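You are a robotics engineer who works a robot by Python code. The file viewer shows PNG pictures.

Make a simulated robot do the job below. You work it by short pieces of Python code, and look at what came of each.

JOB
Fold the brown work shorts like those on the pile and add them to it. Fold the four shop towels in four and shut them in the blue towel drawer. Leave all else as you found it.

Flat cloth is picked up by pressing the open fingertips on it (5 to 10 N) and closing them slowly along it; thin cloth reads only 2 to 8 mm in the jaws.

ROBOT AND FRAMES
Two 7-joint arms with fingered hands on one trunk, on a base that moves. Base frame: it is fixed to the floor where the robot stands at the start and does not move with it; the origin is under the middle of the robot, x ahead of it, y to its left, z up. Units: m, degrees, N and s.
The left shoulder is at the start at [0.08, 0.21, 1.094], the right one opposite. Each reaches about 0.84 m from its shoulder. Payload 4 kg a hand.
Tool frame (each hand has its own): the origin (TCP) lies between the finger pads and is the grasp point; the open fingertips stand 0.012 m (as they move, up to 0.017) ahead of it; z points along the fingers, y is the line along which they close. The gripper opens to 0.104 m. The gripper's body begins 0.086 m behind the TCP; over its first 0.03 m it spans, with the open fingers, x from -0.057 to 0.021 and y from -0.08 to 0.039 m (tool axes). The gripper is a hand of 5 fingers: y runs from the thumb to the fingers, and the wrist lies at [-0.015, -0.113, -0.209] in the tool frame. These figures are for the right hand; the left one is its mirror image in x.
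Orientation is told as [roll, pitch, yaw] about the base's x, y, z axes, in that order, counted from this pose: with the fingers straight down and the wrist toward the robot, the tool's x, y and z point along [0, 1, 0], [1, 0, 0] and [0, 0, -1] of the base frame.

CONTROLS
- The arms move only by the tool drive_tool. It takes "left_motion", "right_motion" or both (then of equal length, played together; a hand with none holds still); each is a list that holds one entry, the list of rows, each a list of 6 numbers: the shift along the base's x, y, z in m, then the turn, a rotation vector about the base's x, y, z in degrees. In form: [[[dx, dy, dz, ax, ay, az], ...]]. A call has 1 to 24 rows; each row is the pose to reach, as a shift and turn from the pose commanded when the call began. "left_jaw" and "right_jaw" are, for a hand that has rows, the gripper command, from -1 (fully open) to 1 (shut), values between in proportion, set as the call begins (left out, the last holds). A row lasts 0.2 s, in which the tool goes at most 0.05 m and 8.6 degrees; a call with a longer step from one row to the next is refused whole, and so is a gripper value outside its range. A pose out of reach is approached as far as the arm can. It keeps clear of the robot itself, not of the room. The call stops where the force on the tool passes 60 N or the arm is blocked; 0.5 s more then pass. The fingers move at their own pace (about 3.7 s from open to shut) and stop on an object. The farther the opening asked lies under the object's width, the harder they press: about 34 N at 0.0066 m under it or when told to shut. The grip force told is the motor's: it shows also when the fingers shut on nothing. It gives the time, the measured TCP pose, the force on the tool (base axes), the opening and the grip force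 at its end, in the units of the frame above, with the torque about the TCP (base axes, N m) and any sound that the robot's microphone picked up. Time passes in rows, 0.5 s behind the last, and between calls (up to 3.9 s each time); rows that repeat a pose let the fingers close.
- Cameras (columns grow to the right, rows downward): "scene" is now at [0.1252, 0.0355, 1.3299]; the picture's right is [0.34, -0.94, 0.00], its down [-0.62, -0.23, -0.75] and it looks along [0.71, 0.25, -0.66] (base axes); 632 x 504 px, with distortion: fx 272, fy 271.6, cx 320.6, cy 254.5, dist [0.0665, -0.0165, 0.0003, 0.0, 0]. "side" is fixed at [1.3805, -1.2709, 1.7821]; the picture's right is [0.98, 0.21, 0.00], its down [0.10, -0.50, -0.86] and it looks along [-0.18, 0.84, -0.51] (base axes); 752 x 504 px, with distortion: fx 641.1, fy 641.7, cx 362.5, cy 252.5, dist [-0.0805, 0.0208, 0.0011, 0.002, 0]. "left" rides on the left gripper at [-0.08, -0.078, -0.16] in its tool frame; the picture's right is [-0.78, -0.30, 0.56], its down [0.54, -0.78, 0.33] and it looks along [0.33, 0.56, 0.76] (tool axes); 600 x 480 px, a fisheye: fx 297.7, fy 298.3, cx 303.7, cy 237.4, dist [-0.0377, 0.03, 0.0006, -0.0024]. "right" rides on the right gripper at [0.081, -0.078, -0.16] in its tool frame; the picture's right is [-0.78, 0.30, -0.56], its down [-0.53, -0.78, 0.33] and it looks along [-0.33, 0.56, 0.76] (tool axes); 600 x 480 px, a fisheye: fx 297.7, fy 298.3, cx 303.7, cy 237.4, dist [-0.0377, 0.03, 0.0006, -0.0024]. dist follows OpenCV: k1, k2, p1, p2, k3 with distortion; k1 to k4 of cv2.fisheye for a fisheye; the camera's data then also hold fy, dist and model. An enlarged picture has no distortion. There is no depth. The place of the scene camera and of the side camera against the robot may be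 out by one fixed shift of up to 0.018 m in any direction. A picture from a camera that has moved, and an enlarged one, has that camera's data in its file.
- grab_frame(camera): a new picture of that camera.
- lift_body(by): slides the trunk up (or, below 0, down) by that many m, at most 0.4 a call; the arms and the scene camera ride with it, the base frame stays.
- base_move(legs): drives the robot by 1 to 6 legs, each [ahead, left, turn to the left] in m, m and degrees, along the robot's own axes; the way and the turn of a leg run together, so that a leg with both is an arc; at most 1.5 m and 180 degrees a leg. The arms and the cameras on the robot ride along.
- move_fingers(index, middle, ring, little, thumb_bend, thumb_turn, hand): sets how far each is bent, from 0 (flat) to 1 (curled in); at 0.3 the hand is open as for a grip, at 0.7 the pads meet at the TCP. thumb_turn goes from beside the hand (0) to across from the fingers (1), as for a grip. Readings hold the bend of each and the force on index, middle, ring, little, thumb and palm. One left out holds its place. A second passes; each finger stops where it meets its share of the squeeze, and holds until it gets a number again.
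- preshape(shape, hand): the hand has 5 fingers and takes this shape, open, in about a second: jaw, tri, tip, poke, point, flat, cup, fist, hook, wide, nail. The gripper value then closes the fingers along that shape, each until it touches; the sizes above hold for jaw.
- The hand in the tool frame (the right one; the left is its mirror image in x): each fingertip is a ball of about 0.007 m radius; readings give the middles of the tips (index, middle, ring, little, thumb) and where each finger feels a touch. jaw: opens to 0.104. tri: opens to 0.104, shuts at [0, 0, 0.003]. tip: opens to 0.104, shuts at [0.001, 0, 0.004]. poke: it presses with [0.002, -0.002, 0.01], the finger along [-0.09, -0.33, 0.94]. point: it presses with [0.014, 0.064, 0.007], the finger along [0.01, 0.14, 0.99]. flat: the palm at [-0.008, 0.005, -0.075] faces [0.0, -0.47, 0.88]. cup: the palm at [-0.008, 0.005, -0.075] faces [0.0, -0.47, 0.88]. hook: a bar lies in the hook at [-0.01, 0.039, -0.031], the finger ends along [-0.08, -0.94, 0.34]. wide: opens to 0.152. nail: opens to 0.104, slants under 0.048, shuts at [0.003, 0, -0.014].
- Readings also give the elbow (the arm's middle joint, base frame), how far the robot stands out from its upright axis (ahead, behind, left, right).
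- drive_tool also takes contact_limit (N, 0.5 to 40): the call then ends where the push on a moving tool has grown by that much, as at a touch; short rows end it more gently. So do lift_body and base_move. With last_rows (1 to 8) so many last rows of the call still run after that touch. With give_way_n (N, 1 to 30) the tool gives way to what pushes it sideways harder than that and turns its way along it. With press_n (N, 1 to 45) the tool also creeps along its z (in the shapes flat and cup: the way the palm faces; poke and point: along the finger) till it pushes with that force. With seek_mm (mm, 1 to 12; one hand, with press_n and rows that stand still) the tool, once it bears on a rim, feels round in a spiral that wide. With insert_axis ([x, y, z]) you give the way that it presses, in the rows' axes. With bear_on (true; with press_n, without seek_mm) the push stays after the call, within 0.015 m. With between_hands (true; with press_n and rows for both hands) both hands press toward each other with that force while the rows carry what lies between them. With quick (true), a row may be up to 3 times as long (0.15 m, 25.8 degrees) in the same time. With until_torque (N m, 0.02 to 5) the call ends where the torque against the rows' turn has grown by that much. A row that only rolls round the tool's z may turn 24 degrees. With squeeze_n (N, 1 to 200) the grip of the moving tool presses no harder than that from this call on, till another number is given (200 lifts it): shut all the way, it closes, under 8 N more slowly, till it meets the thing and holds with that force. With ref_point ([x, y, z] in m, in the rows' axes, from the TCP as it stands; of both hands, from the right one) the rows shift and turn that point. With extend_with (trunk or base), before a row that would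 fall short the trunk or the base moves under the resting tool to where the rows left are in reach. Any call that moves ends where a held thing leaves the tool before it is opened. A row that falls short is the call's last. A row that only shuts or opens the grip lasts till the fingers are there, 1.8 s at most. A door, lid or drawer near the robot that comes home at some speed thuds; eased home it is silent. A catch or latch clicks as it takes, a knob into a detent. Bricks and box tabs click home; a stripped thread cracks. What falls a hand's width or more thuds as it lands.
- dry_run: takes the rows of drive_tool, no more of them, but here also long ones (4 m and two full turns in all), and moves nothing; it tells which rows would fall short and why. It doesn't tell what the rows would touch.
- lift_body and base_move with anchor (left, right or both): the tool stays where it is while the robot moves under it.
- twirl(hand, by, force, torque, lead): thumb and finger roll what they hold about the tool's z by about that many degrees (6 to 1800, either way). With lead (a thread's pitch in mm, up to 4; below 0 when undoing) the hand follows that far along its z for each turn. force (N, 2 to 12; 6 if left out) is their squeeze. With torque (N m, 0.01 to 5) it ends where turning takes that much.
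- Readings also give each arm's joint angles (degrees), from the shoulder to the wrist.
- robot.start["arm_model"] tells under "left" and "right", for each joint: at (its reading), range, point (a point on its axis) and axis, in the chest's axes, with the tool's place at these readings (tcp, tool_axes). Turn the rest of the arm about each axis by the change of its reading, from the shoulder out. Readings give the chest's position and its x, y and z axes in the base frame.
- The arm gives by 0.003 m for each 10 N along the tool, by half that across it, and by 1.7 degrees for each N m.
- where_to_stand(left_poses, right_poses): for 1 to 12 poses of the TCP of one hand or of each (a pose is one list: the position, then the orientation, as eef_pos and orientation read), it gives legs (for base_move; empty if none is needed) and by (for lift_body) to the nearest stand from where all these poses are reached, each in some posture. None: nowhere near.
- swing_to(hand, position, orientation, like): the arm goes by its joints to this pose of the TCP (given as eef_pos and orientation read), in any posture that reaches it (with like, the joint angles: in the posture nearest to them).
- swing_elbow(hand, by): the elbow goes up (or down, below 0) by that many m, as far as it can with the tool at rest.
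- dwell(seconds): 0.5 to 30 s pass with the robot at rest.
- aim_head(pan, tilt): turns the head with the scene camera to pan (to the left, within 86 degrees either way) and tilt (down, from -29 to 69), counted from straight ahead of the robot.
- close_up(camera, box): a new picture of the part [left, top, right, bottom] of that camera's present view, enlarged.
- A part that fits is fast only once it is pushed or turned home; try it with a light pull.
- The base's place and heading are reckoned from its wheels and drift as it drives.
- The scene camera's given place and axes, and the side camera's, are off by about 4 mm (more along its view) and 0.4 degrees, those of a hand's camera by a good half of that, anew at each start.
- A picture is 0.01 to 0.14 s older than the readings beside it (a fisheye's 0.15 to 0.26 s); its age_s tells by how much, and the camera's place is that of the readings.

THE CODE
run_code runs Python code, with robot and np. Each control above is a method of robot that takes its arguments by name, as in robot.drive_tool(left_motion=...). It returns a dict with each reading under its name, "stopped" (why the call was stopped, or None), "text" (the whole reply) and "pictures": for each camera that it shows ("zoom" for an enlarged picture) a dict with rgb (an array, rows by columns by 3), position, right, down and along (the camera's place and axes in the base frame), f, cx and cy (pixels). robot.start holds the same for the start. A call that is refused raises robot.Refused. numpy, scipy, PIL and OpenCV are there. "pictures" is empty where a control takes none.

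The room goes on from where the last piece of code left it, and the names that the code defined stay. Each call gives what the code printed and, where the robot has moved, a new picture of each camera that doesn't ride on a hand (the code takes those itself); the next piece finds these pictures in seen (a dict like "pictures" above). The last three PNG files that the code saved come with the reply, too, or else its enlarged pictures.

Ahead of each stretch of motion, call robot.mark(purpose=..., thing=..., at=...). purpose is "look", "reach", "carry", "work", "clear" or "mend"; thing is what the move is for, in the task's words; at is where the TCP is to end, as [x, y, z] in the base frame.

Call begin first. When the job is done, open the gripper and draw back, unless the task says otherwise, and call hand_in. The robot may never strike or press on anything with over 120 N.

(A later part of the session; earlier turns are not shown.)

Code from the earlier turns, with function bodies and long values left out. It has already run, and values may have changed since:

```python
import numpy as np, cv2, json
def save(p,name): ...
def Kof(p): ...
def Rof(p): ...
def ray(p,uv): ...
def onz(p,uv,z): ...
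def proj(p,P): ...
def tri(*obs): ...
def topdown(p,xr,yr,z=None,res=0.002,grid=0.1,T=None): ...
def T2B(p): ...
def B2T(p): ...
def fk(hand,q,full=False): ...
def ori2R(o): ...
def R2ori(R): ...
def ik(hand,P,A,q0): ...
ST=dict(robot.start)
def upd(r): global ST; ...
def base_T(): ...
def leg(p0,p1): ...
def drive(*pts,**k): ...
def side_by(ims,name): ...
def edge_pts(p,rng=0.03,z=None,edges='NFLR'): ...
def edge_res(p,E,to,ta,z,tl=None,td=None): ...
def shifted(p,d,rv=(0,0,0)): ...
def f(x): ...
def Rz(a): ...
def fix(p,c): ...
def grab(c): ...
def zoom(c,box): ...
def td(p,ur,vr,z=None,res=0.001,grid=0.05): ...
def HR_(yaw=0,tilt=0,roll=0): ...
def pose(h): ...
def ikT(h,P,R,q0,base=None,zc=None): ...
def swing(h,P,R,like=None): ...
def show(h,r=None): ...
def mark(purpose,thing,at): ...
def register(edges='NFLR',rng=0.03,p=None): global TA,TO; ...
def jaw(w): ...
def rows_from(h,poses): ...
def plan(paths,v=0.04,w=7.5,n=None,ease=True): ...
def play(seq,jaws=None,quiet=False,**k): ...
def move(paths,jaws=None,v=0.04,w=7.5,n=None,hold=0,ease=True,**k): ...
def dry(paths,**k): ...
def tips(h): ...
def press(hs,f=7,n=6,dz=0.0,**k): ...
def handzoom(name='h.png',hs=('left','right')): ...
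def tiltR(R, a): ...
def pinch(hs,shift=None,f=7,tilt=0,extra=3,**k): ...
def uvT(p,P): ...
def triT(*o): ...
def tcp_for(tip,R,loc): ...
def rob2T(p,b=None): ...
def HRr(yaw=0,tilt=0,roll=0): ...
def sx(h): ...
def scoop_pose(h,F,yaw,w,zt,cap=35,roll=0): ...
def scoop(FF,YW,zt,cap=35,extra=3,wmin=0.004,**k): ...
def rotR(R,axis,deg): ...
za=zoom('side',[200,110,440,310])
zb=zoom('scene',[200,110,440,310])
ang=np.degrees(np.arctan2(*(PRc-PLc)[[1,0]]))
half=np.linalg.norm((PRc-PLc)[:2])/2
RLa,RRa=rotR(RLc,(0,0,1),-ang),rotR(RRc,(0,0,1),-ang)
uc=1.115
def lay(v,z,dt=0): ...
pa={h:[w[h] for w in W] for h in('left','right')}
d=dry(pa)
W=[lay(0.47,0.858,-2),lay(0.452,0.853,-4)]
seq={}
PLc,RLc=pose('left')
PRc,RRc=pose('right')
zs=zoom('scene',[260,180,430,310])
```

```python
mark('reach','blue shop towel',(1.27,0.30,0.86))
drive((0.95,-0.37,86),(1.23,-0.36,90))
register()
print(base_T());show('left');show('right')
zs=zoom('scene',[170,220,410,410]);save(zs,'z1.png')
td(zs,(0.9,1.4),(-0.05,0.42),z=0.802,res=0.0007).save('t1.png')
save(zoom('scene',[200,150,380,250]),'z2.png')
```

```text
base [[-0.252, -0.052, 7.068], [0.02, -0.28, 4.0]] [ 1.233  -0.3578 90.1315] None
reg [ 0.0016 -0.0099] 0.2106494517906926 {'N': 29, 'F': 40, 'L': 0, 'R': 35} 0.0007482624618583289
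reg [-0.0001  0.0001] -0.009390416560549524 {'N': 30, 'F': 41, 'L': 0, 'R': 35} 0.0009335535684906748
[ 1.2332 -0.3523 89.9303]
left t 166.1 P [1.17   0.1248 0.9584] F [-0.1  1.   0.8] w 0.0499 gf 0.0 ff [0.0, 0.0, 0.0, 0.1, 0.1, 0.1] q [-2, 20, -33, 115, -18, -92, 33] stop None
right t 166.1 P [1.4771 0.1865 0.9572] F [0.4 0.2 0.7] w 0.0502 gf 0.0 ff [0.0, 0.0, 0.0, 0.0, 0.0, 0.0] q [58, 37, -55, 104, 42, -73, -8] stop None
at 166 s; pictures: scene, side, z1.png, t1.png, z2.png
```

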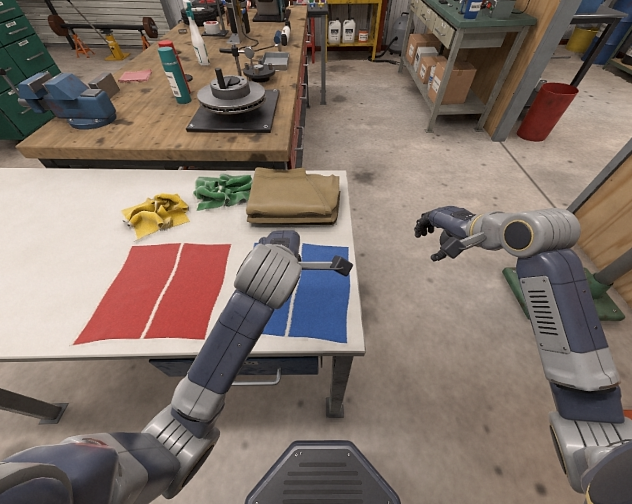

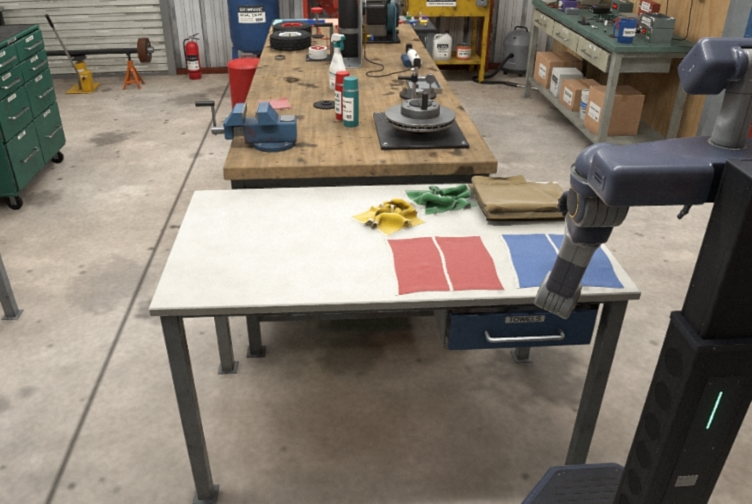

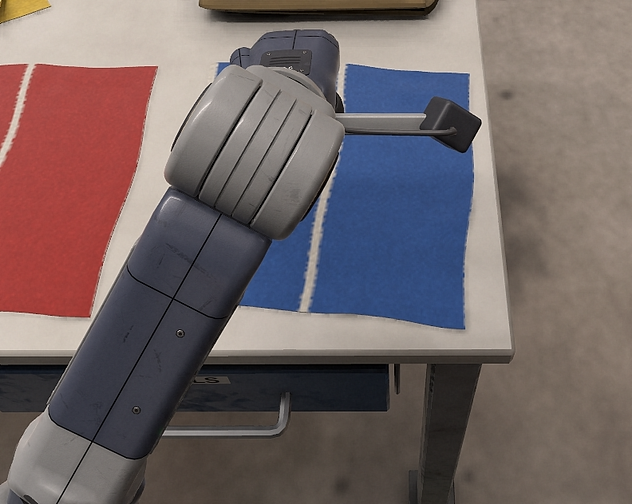

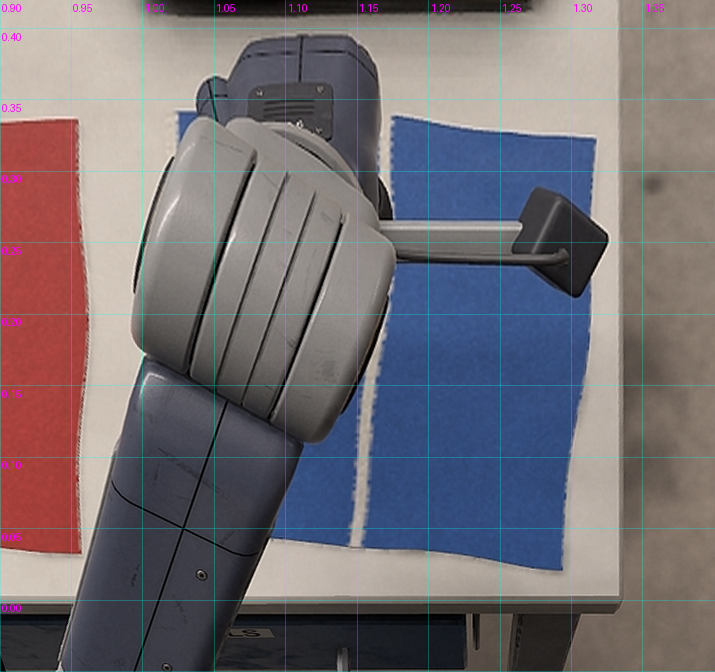

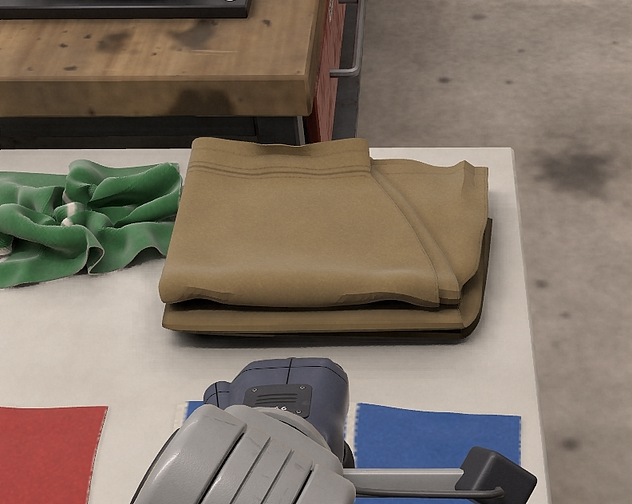

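```python
PL=np.array([1.044,0.321,0.84]);PR=np.array([1.287,0.306,0.84])
pa={'left':[(PL+[0.015,-0.04,0.05],HR_(-3,2)),(PL,HR_(-3,0))],'right':[(PR+[0.03,-0.03,0.05],HR_(0,2)),(PR,HR_(-3,0))]}
d=dry(pa)
mark('reach','blue shop towel',PR)
move(pa,{'left':0.036,'right':0.036})
pl,pr=grab('left'),grab('right');zs=zoom('scene',[215,225,395,365])
side_by([td(p,(0.95,1.35),(-0.02,0.40),z=0.802,res=0.0007) for p in (pl,pr,zs)],'t1.png')
print(tips('left'),tips('right'))
```

```text
every row is in reach
left fingertips at the last pose, as now bent (base frame): [[1.459, 0.571, 0.836], [1.443, 0.567, 0.836], [1.427, 0.564, 0.84], [1.412, 0.561, 0.852], [1.469, 0.506, 0.837]]
right fingertips at the last pose, as now bent (base frame): [[1.685, 0.624, 0.837], [1.702, 0.628, 0.837], [1.717, 0.632, 0.841], [1.731, 0.638, 0.853], [1.706, 0.563, 0.838]]
left t 168.7 P [1.0421 0.3206 0.8392] F [ 0.5  0.5 -0.1] w 0.0356 gf 0.1 ff [0.1, 0.1, 0.0, 0.0, 0.0, 0.0] q [10, 43, -19, 58, 11, -62, 4] stop None
right t 168.7 P [1.2859 0.3062 0.8401] F [ 1.  -1.9  0.6] w 0.0372 gf 0.1 ff [0.1, 0.0, 0.0, 0.0, 0.0, 0.0] q [6, 52, -53, 56, 14, -64, 44] stop None
[[1.0494 0.3454 0.8353]
 [1.0327 0.3467 0.8347]
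 [1.0169 0.3482 0.8393]
 [1.0009 0.3505 0.8515]
 [1.0407 0.2937 0.8361]] [[1.2809 0.3314 0.8356]
 [1.2986 0.33   0.8354]
 [1.3145 0.3306 0.8397]
 [1.3295 0.3318 0.8515]
 [1.2856 0.2808 0.8376]]
at 169 s; pictures: scene, side, t1.png
```

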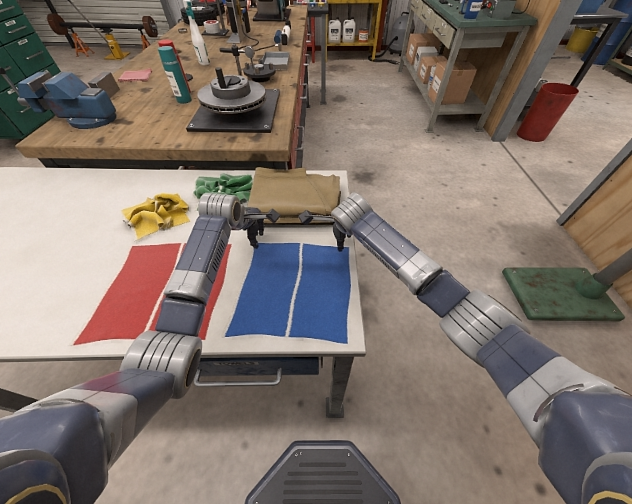

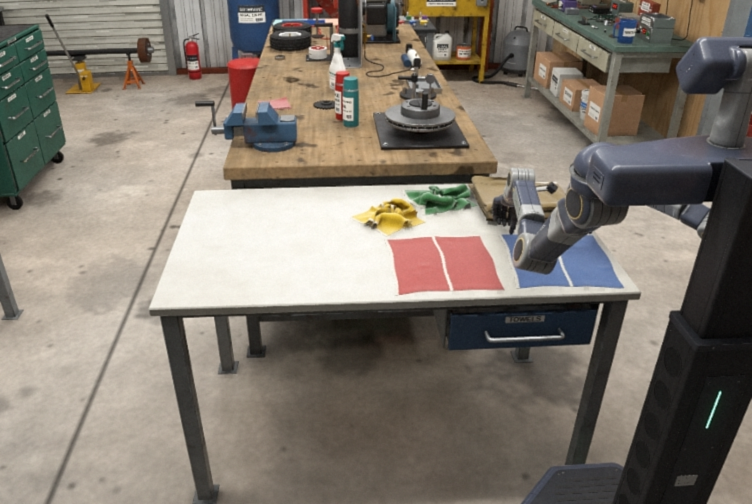

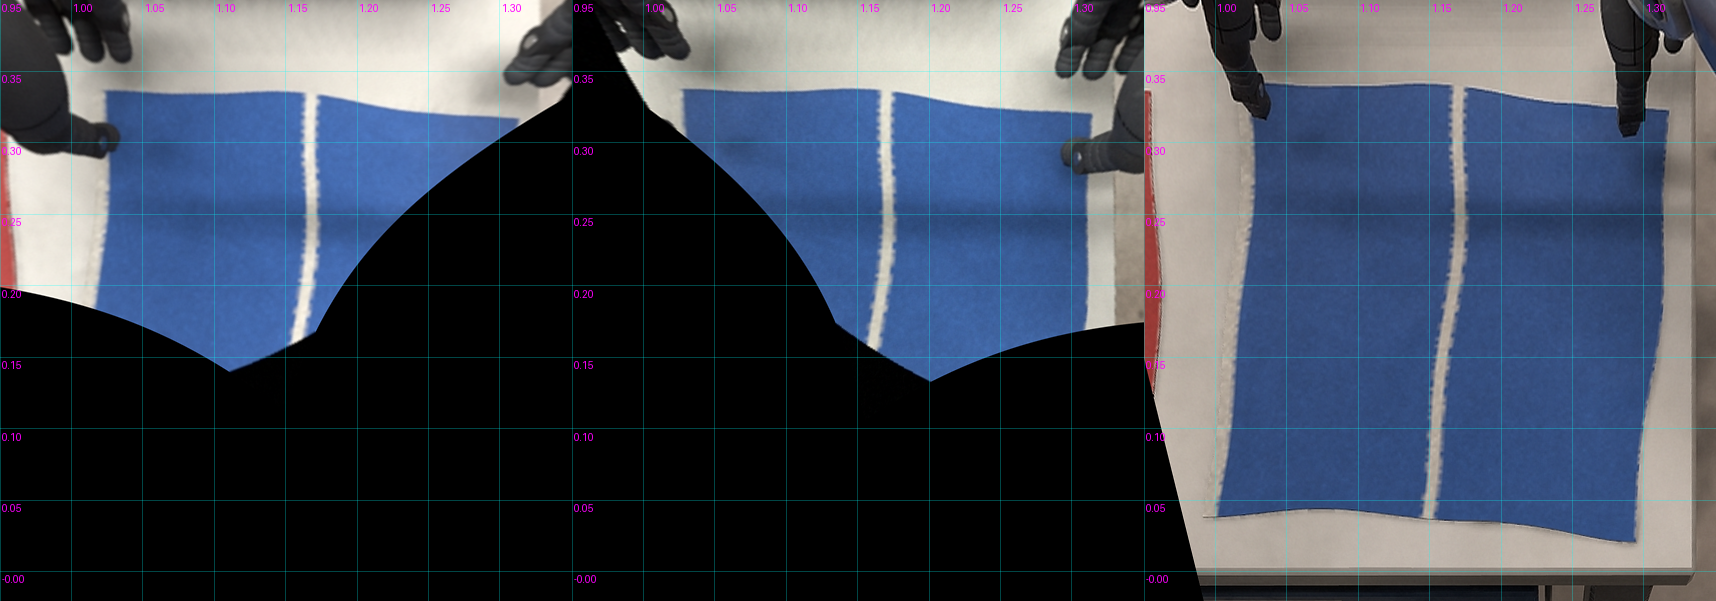

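```python
PL=np.array([1.040,0.316,0.8135]);PR=np.array([1.286,0.301,0.8135])
move({'left':[(PL,HR_(-2,0))],'right':[(PR,HR_(-3,0))]},v=0.018)
mark('work','blue shop towel',PR+[0,-0.015,0])
press(['left','right'],6,n=3)
print(tips('left')[[0,1,4]],tips('right')[[0,1,4]])
a=[zoom('left',[230,210,400,380]),zoom('right',[205,210,375,380])]
pinch(['left','right'],-1,f=6,extra=2)
side_by(a,'h0.png')
side_by([zoom('left',[230,210,400,380]),zoom('right',[205,210,375,380])],'h.png')
save(zoom('scene',[215,205,395,345]),'z1.png')
```

```text
left t 170.3 P [1.0407 0.3163 0.8151] F [ 0.8 -0.4 -0.3] w 0.0356 gf 0.2 ff [0.0, 0.0, 0.0, 0.0, 0.1, 0.0] q [10, 41, -20, 56, 10, -59, 5] stop None
right t 170.3 P [1.2859 0.3005 0.8143] F [-1.   0.9  1.1] w 0.0372 gf 0.1 ff [0.1, 0.1, 0.1, 0.0, 0.1, 0.0] q [5, 50, -53, 54, 13, -61, 45] stop None
left t 171.4 P [1.0408 0.3166 0.8121] F [-1.2 -1.   6.4] w 0.0361 gf 0.0 ff [0.0, 0.4, 0.0, 0.0, 0.0, 0.1] q [10, 42, -20, 55, 10, -58, 4] stop None
right t 171.4 P [1.286  0.3007 0.8119] F [0.2 1.7 5. ] w 0.0359 gf 0.1 ff [0.1, 0.0, 0.0, 0.0, 0.1, 0.0] q [5, 50, -53, 53, 13, -60, 45] stop None
[[1.0478 0.3415 0.808 ]
 [1.0312 0.3425 0.8075]
 [1.0396 0.2897 0.8092]] [[1.2811 0.326  0.8074]
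 [1.2988 0.3245 0.807 ]
 [1.286  0.2756 0.809 ]]
left t 173.7 P [1.0401 0.3024 0.8132] F [-0.1  0.8  7.8] w 0.0 gf 33.8 ff [0.1, 0.0, 0.0, 0.1, 0.0, 0.1] q [11, 38, -20, 60, 9, -60, 4] stop None
right t 173.7 P [1.2854 0.2863 0.8109] F [-1.1  1.4  4.8] w 0.0 gf 33.9 ff [0.0, 0.0, 0.1, 0.0, 0.0, 0.0] q [7, 47, -54, 58, 11, -62, 46] stop None
at 177 s; pictures: scene, side, h0.png, h.png, z1.png
```

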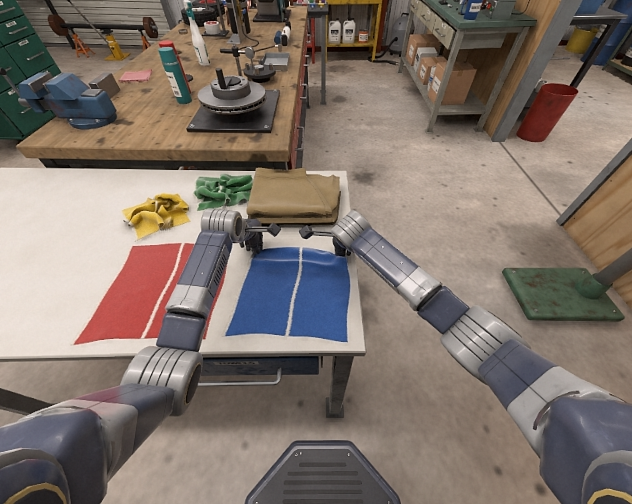

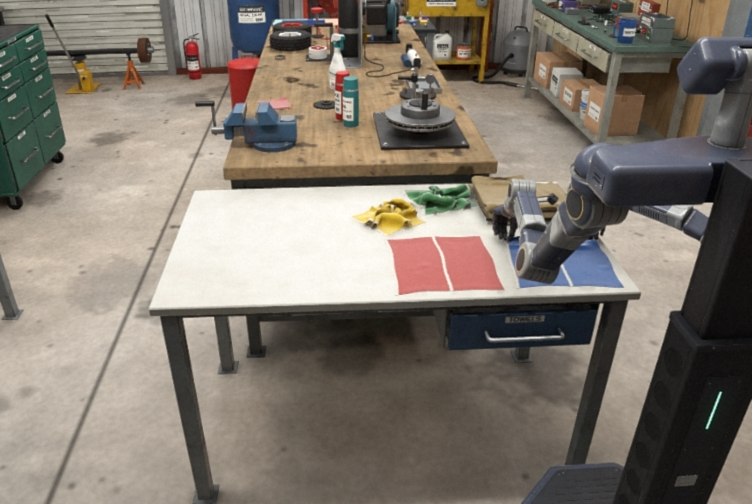

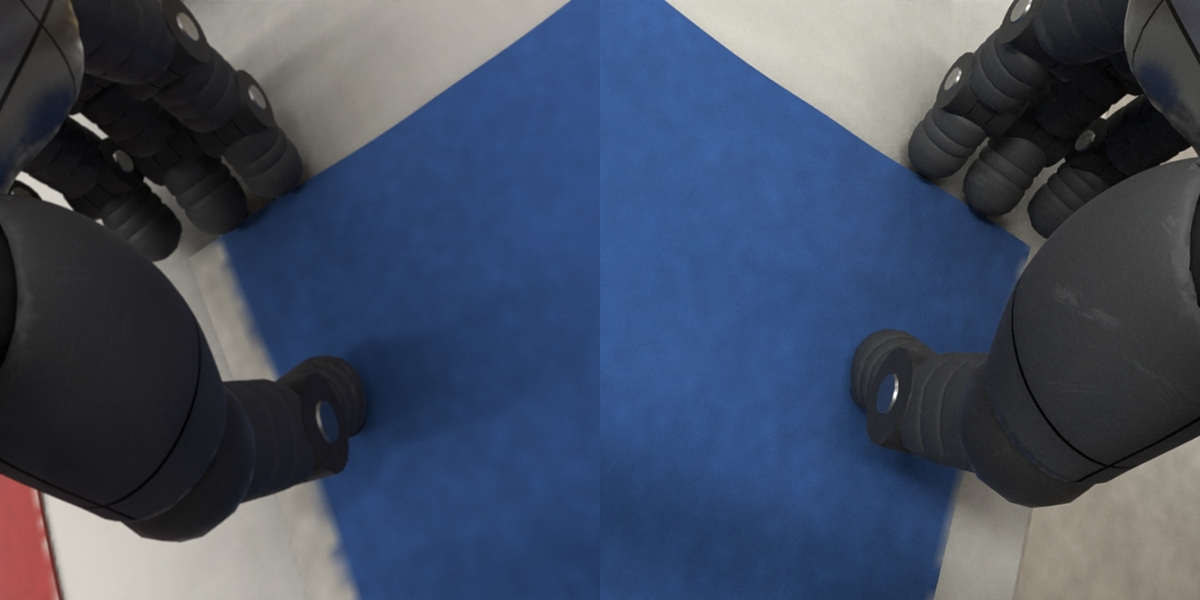

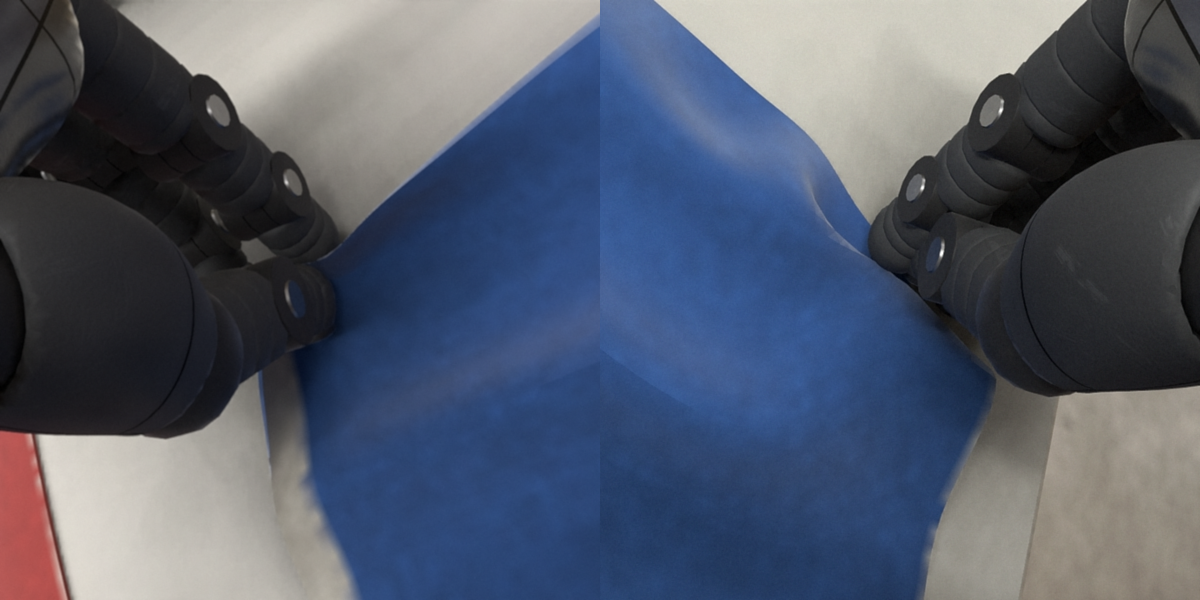

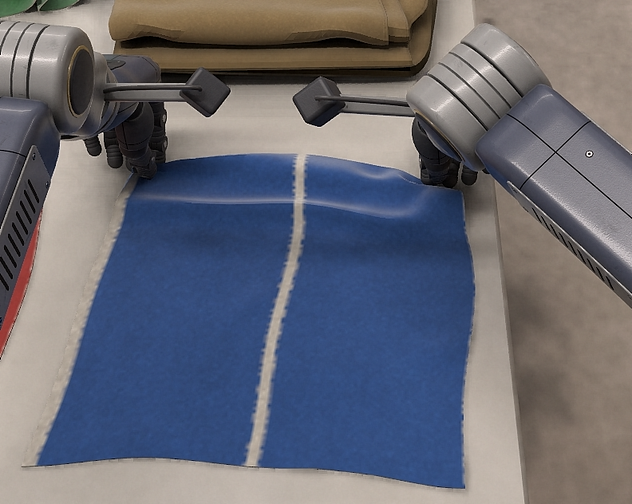

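```python
mark('work','blue shop towel',PR+[0,-0.02,0.03])
move({h:[(pose(h)[0]+[0,-0.003,0.032],None)] for h in('left','right')},v=0.015)
side_by([zoom('left',[230,210,400,380]),zoom('right',[205,210,375,380])],'h.png')
save(zoom('scene',[215,205,395,345]),'z1.png')
side_by([grab('left'),grab('right')],'h0.png')
```

```text
left t 179.4 P [1.0399 0.2975 0.8402] F [-0.3 -0.7 -0.5] w 0.0 gf 33.8 ff [0.1, 0.0, 0.0, 0.0, 0.0, 0.1] q [11, 39, -19, 65, 9, -65, 5] stop None
right t 179.4 P [1.2852 0.2827 0.8404] F [-0.5 -0.8 -0.3] w 0.0 gf 19.9 ff [0.1, 0.0, 0.1, 0.1, 0.0, 0.0] q [8, 48, -53, 63, 12, -68, 45] stop None
at 180 s; pictures: scene, side, h.png, z1.png, h0.png
```

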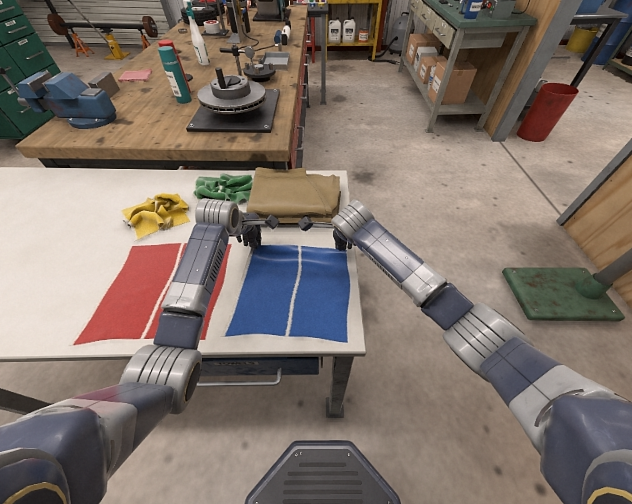

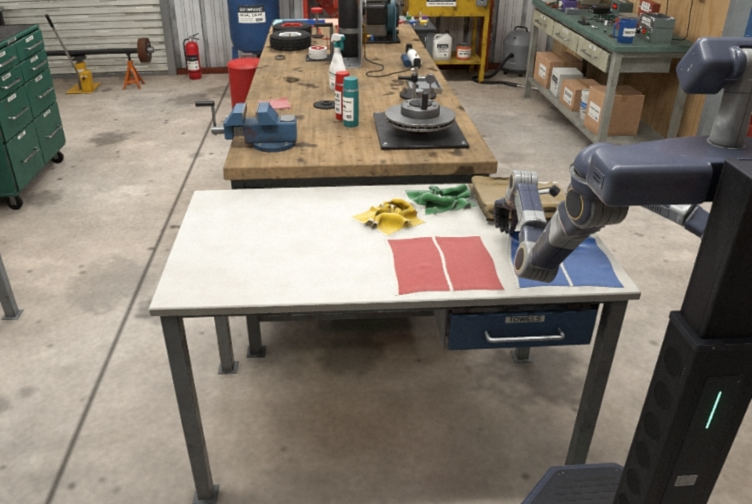

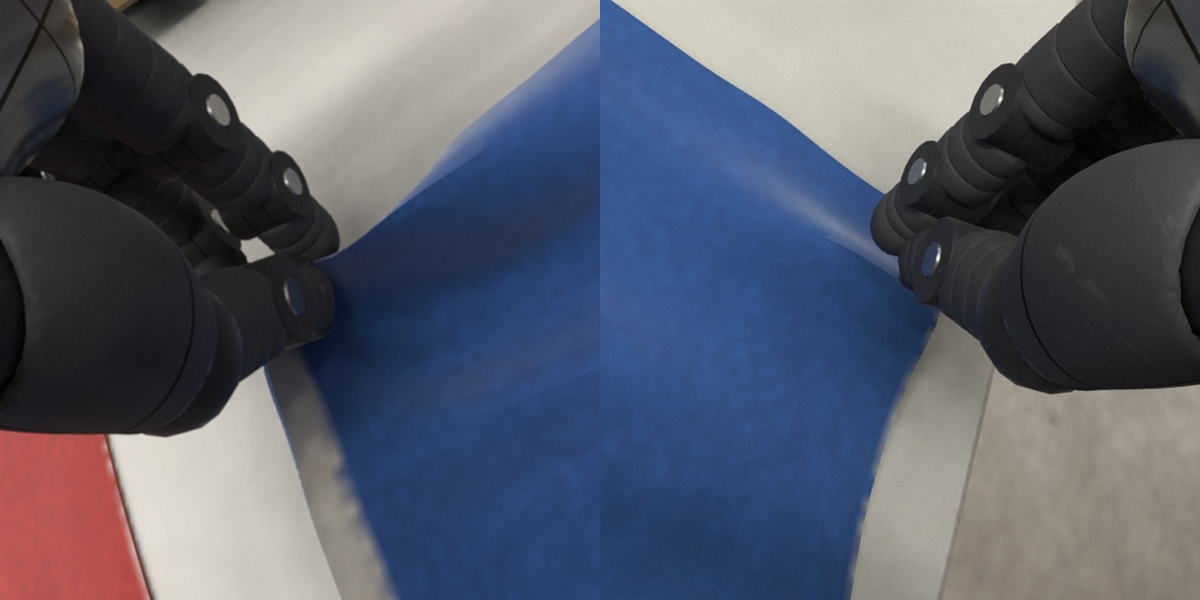

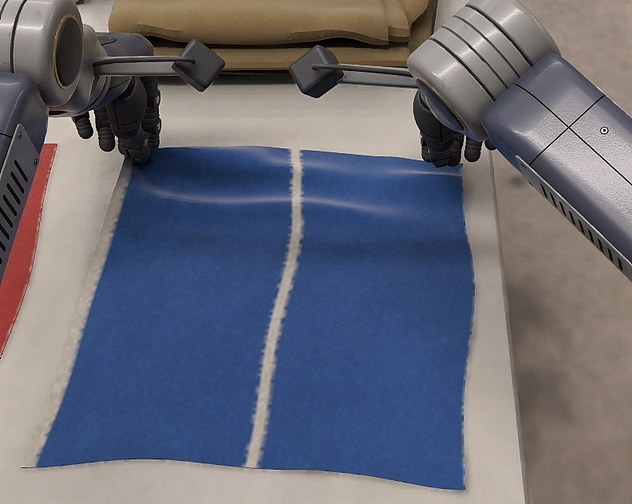

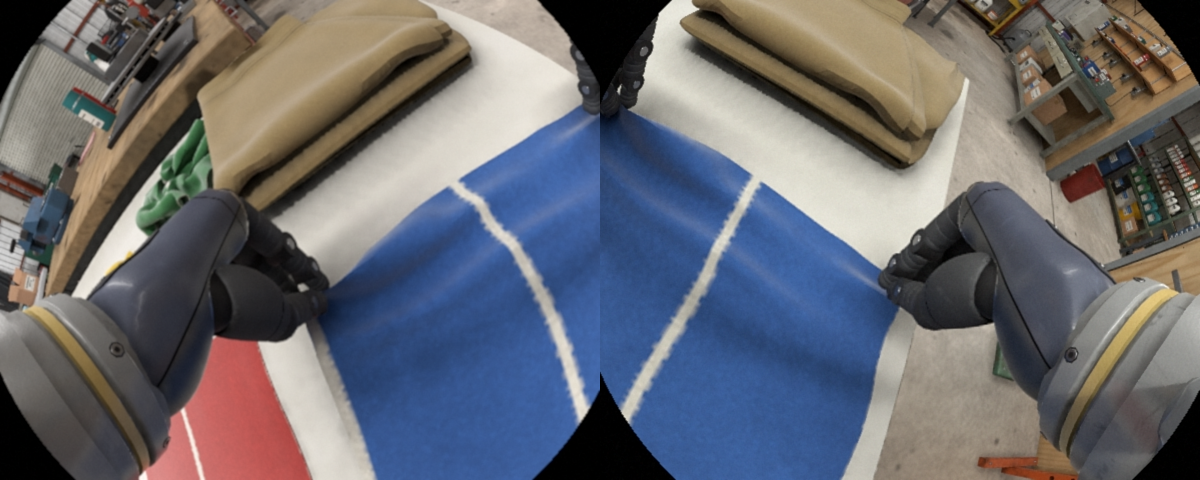

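```python
pl,pr=grab('left'),grab('right');zs=zoom('scene',[215,205,395,345])
side_by([td(p,(1.1,1.36),(0.15,0.40),z=0.802,res=0.0005) for p in (pl,pr,zs)],'t1.png')
print(tips('right'),ST['right_fingertips'],ST['right_bend'],ST['left_fingertips'])
side_by([zoom('left',[520,60,600,160]),zoom('scene',[320,225,365,270])],'h.png')
```

```text
[[1.2785 0.2879 0.8352]
 [1.2962 0.2822 0.8368]
 [1.3123 0.2832 0.8402]
 [1.3267 0.2828 0.8517]
 [1.2859 0.2817 0.8401]] [[0.007, 0.0048, 0.0052], [-0.011, 0.0002, 0.0035], [-0.027, 0.0021, 0.0001], [-0.0413, 0.0025, -0.0115], [-0.0007, -0.0009, 0.0003]] [0.68, 0.72, 0.71, 0.72, 0.7, 1.0] [[-0.0069, 0.0064, 0.0049], [0.0122, 0.0, 0.0036], [0.0273, 0.0002, 0.0001], [0.0431, 0.002, -0.0117], [-0.0009, -0.005, 0.0026]]
at 180 s; pictures: t1.png, h.png
```

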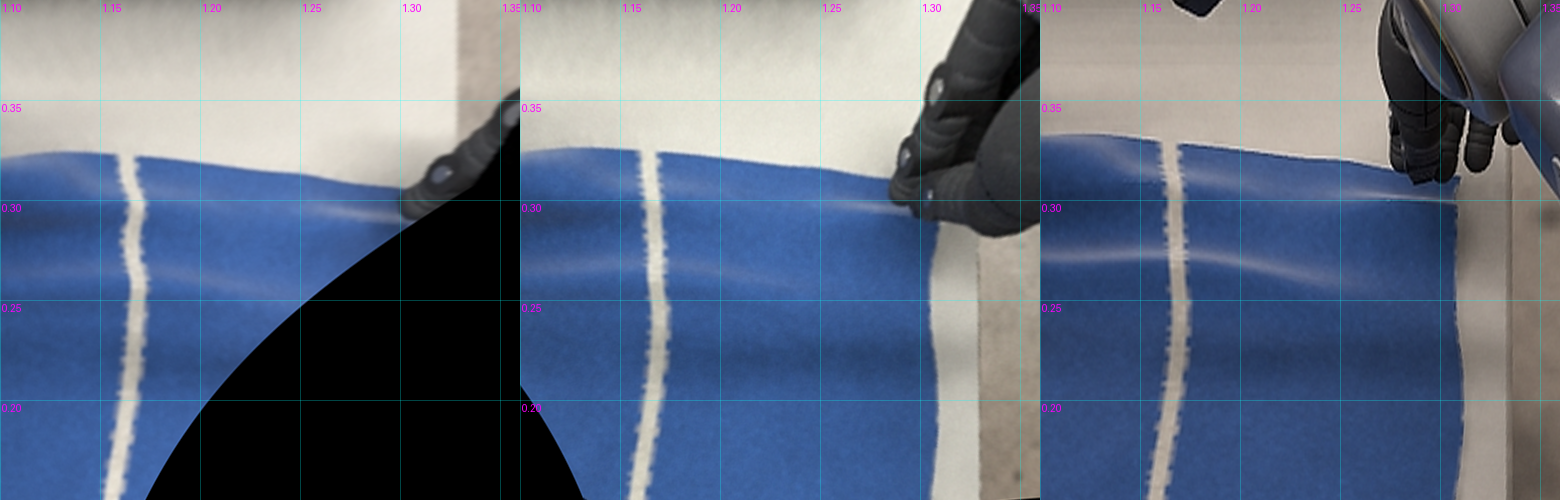

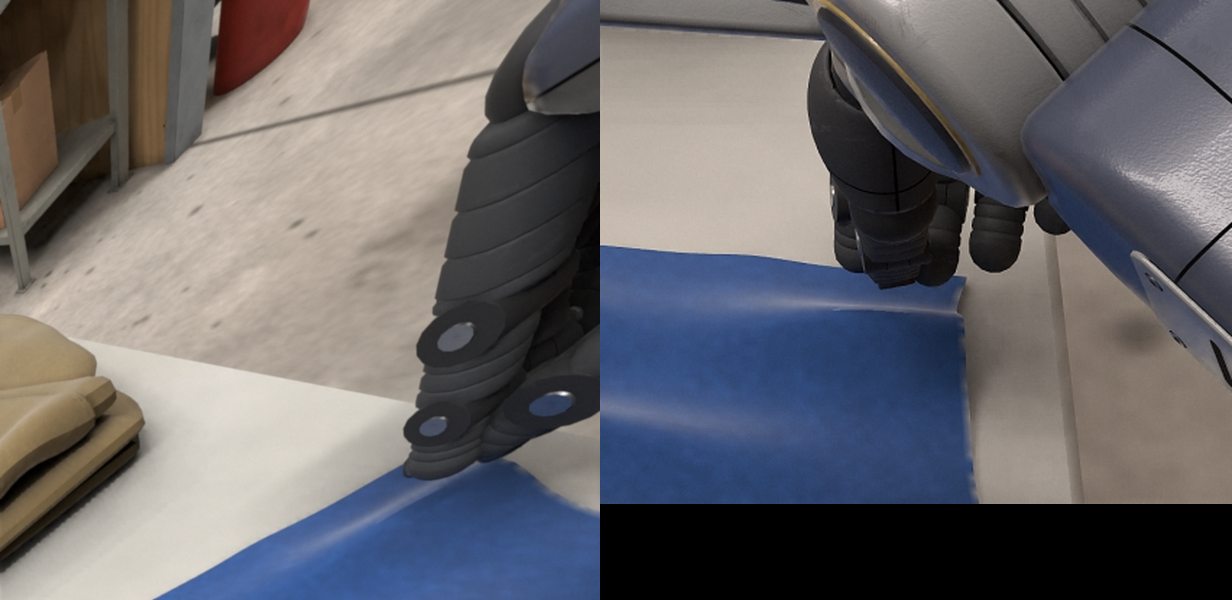

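```python
def gap(h):
    t=np.array(ST[h+'_fingertips']);return round(float(t[0,1]-t[4,1]),4),round(float(t[1,1]-t[4,1]),4)
PR=np.array([1.281,0.282,0.8135])
mark('mend','blue shop towel',PR)
seq=plan({'right':[(PR+[0,0,0.018],HR_(-4,2.5)),(PR,HR_(-4,2.5))]},v=0.005,w=2,n=9)
play(seq,{'right':0.046})
press(['right'],7,n=3)
print(tips('right')[[0,1,4]],ST['right_torque'])
a=zoom('right',[205,210,375,380])
pinch(['right'],-1,f=7,extra=2)
print(gap('right'),gap('left'),tips('right')[[0,1,4]])
side_by([a,zoom('right',[205,210,375,380]),zoom('scene',[310,225,365,280])],'h.png')
```

```text
right t 181.8 P [1.2813 0.2815 0.8137] F [-0.1 -0.6 -0.1] w 0.046 gf 0.1 ff [0.0, 0.0, 0.1, 0.0, 0.1, 0.0] q [7, 45, -54, 61, 6, -63, 49] stop None
right t 182.6 P [1.2809 0.2821 0.8125] F [ 0.6 -1.9  8.6] w 0.0473 gf 0.1 ff [0.0, 0.0, 0.0, 0.0, 0.1, 0.0] q [6, 46, -54, 60, 7, -63, 49] stop None
[[1.2767 0.3122 0.8093]
 [1.2939 0.312  0.8095]
 [1.2793 0.2499 0.8097]] [-0.27, 0.06, 0.16]
right t 185.3 P [1.2799 0.2632 0.8145] F [-0.6  0.6  8. ] w 0.0 gf 33.6 ff [0.1, 0.1, 0.0, 0.1, 0.0, 0.1] q [8, 42, -55, 66, 4, -66, 50] stop None
(0.0142, 0.0121) (0.0114, 0.005) [[1.2739 0.2682 0.8097]
 [1.2915 0.2648 0.81  ]
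 [1.278  0.2536 0.811 ]]
at 186 s; pictures: scene, side, h.png
```

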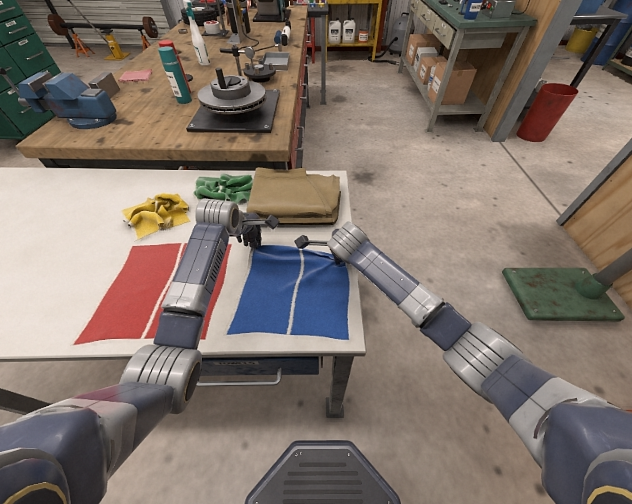

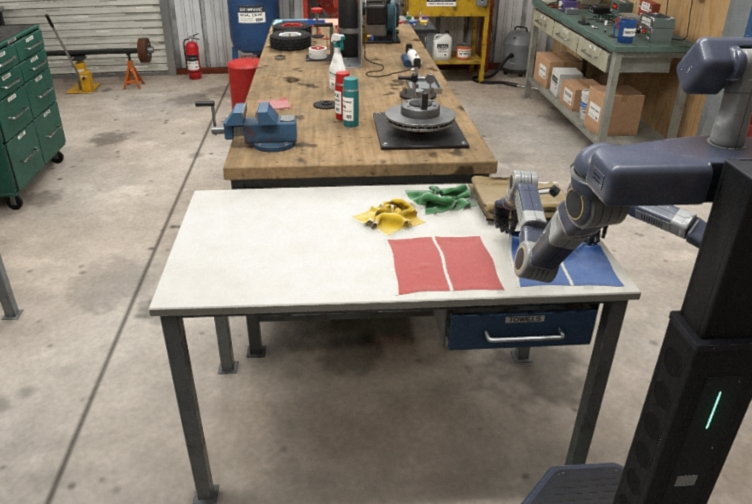

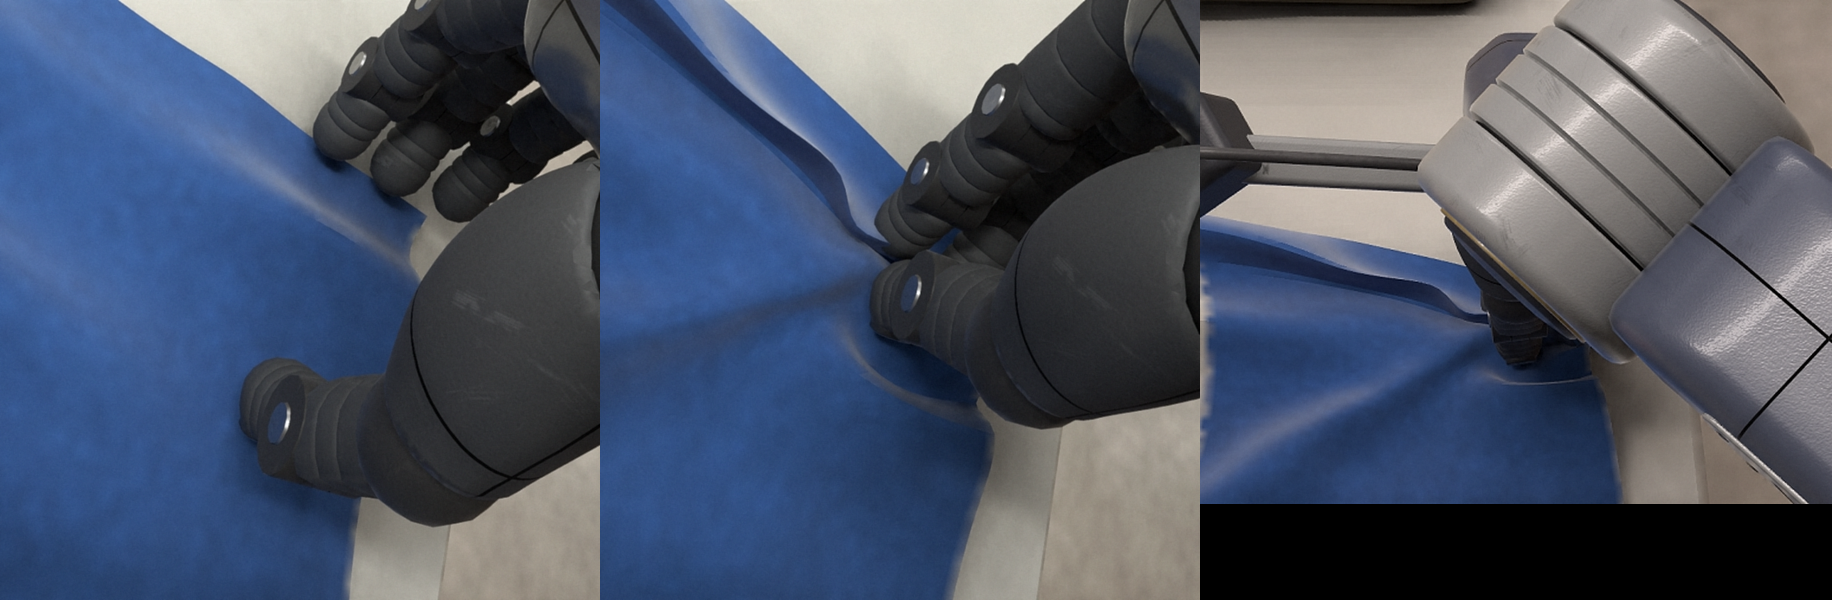

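```python
zs=zoom('scene',[215,225,395,365]);zs_=zs
def pxT(p,uv,z=0.802): return B2T(onz(p,uv,z))
td(zs,(0.95,1.35),(-0.02,0.40),z=0.802,res=0.0007).save('t1.png')
PLc,RLc=pose('left');PRc,RRc=pose('right')
pa={'left':[((1.038,0.275,0.875),HR_(-2,10)),((1.033,0.20,0.92),HR_(-2,25)),((1.028,0.13,0.895),HR_(-2,38))],
    'right':[((1.280,0.250,0.85),HR_(-4,10)),((1.276,0.195,0.888),HR_(-4,25)),((1.272,0.14,0.872),HR_(-4,38))]}
d=dry(pa)
mark('work','blue shop towel',(1.268,0.07,0.825))
move(pa,v=0.025,w=5)
zs=zoom('scene',[215,225,395,365]);save(zs,'z1.png')
side_by([grab('left'),grab('right')],'h.png')
```

```text
every row is in reach
left fingertips at the last pose, as now bent (base frame): [[1.507, 0.362, 0.894], [1.49, 0.352, 0.891], [1.476, 0.345, 0.894], [1.462, 0.336, 0.905], [1.503, 0.351, 0.889]]
right fingertips at the last pose, as now bent (base frame): [[1.726, 0.435, 0.865], [1.744, 0.437, 0.864], [1.759, 0.436, 0.866], [1.776, 0.434, 0.877], [1.734, 0.424, 0.858]]
left t 188.1 P [1.0279 0.1309 0.8947] F [0.8 1.7 1.5] w 0.0 gf 34.4 ff [0.0, 0.0, 0.0, 0.0, 0.0, 0.0] q [18, -18, -10, 114, 22, -24, -26] stop None
right t 188.1 P [1.2713 0.1386 0.8665] F [ 0.6  0.9 -0.8] w 0.0 gf 34.1 ff [0.1, 0.1, 0.1, 0.0, 0.0, 0.0] q [37, -13, -68, 99, -71, -38, 63] stop None
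at 188 s; pictures: scene, side, t1.png, z1.png, h.png
```

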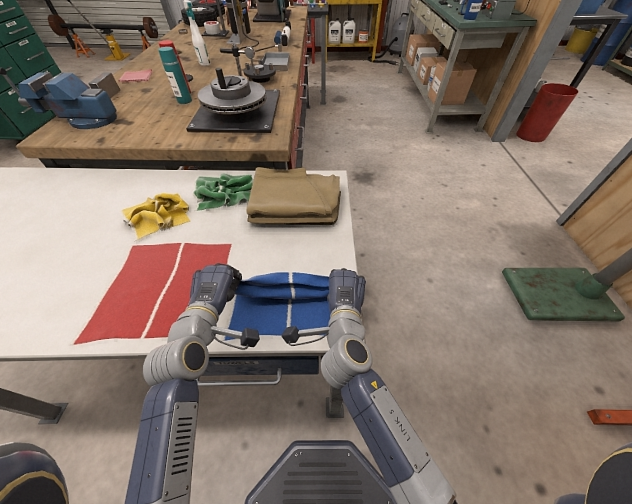

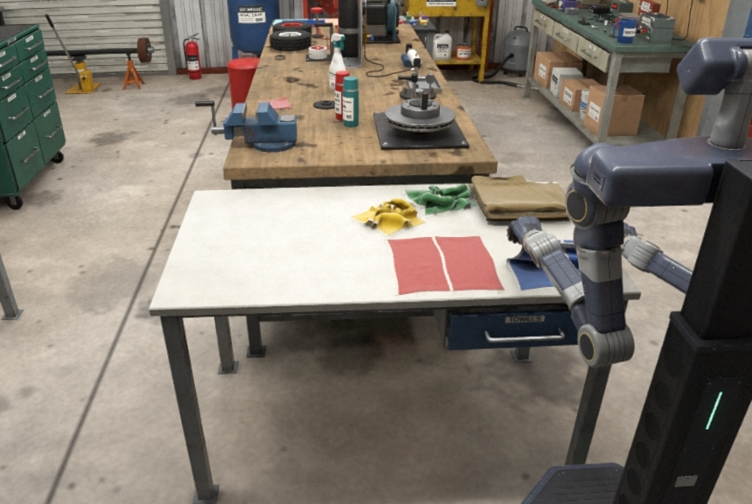

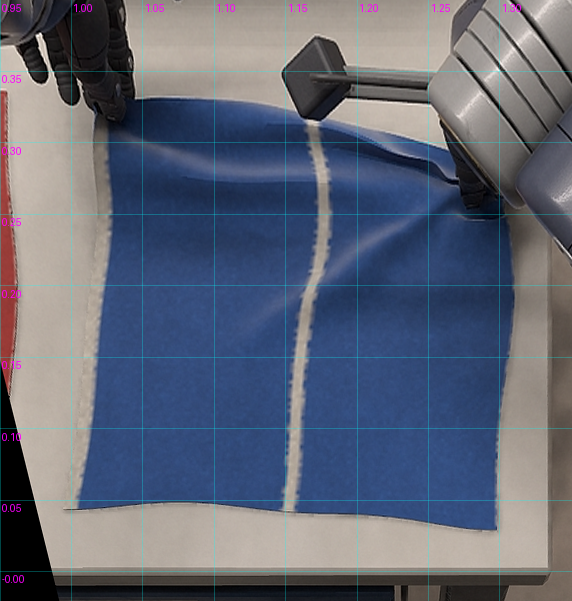

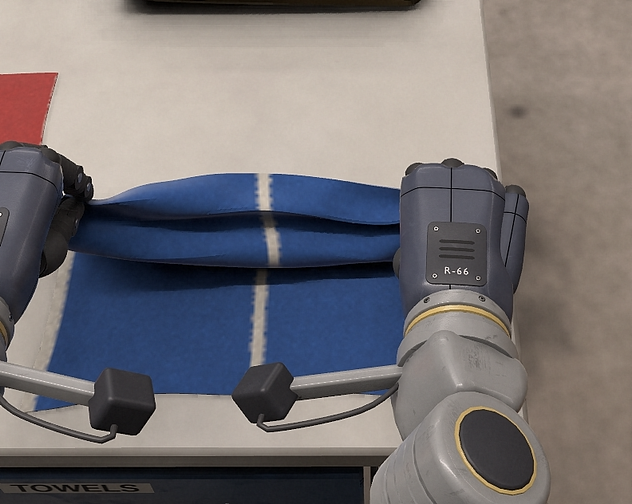

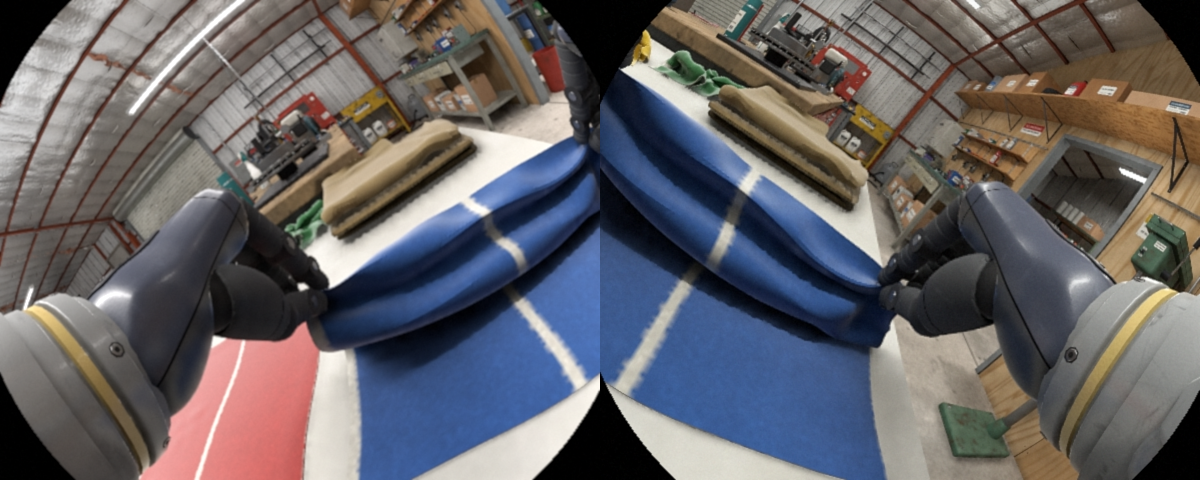

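```python
pa={'left':[((1.024,0.08,0.86),HR_(-2,45)),((1.021,0.050,0.830),HR_(-2,48))],
    'right':[((1.272,0.095,0.848),HR_(-4,45)),((1.273,0.068,0.829),HR_(-4,48))]}
d=dry(pa)
move(pa,v=0.02,w=4)
zs=zoom('scene',[215,245,385,380]);save(zs,'z1.png')
side_by([grab('left'),grab('right')],'h.png')
td(zs,(0.95,1.35),(-0.04,0.30),z=0.805,res=0.0007).save('t1.png')
```

```text
every row is in reach
left fingertips at the last pose, as now bent (base frame): [[1.523, 0.283, 0.832], [1.506, 0.272, 0.826], [1.492, 0.266, 0.83], [1.479, 0.255, 0.839], [1.52, 0.272, 0.824]]
right fingertips at the last pose, as now bent (base frame): [[1.747, 0.368, 0.829], [1.766, 0.368, 0.825], [1.781, 0.369, 0.829], [1.799, 0.365, 0.838], [1.754, 0.361, 0.822]]
left t 190.6 P [1.0217 0.0495 0.829 ] F [1.8 2.  0.5] w 0.0 gf 33.7 ff [0.1, 0.0, 0.0, 0.0, 0.0, 0.0] q [-35, -40, 16, 103, 50, 26, -35] stop None
right t 190.6 P [1.2738 0.0683 0.8291] F [-2.2 -0.6 -1.1] w 0.0 gf 34.4 ff [0.0, 0.0, 0.0, 0.0, 0.0, 0.1] q [10, -24, -42, 93, -117, -39, 108] stop None
at 191 s; pictures: scene, side, z1.png, h.png, t1.png
```

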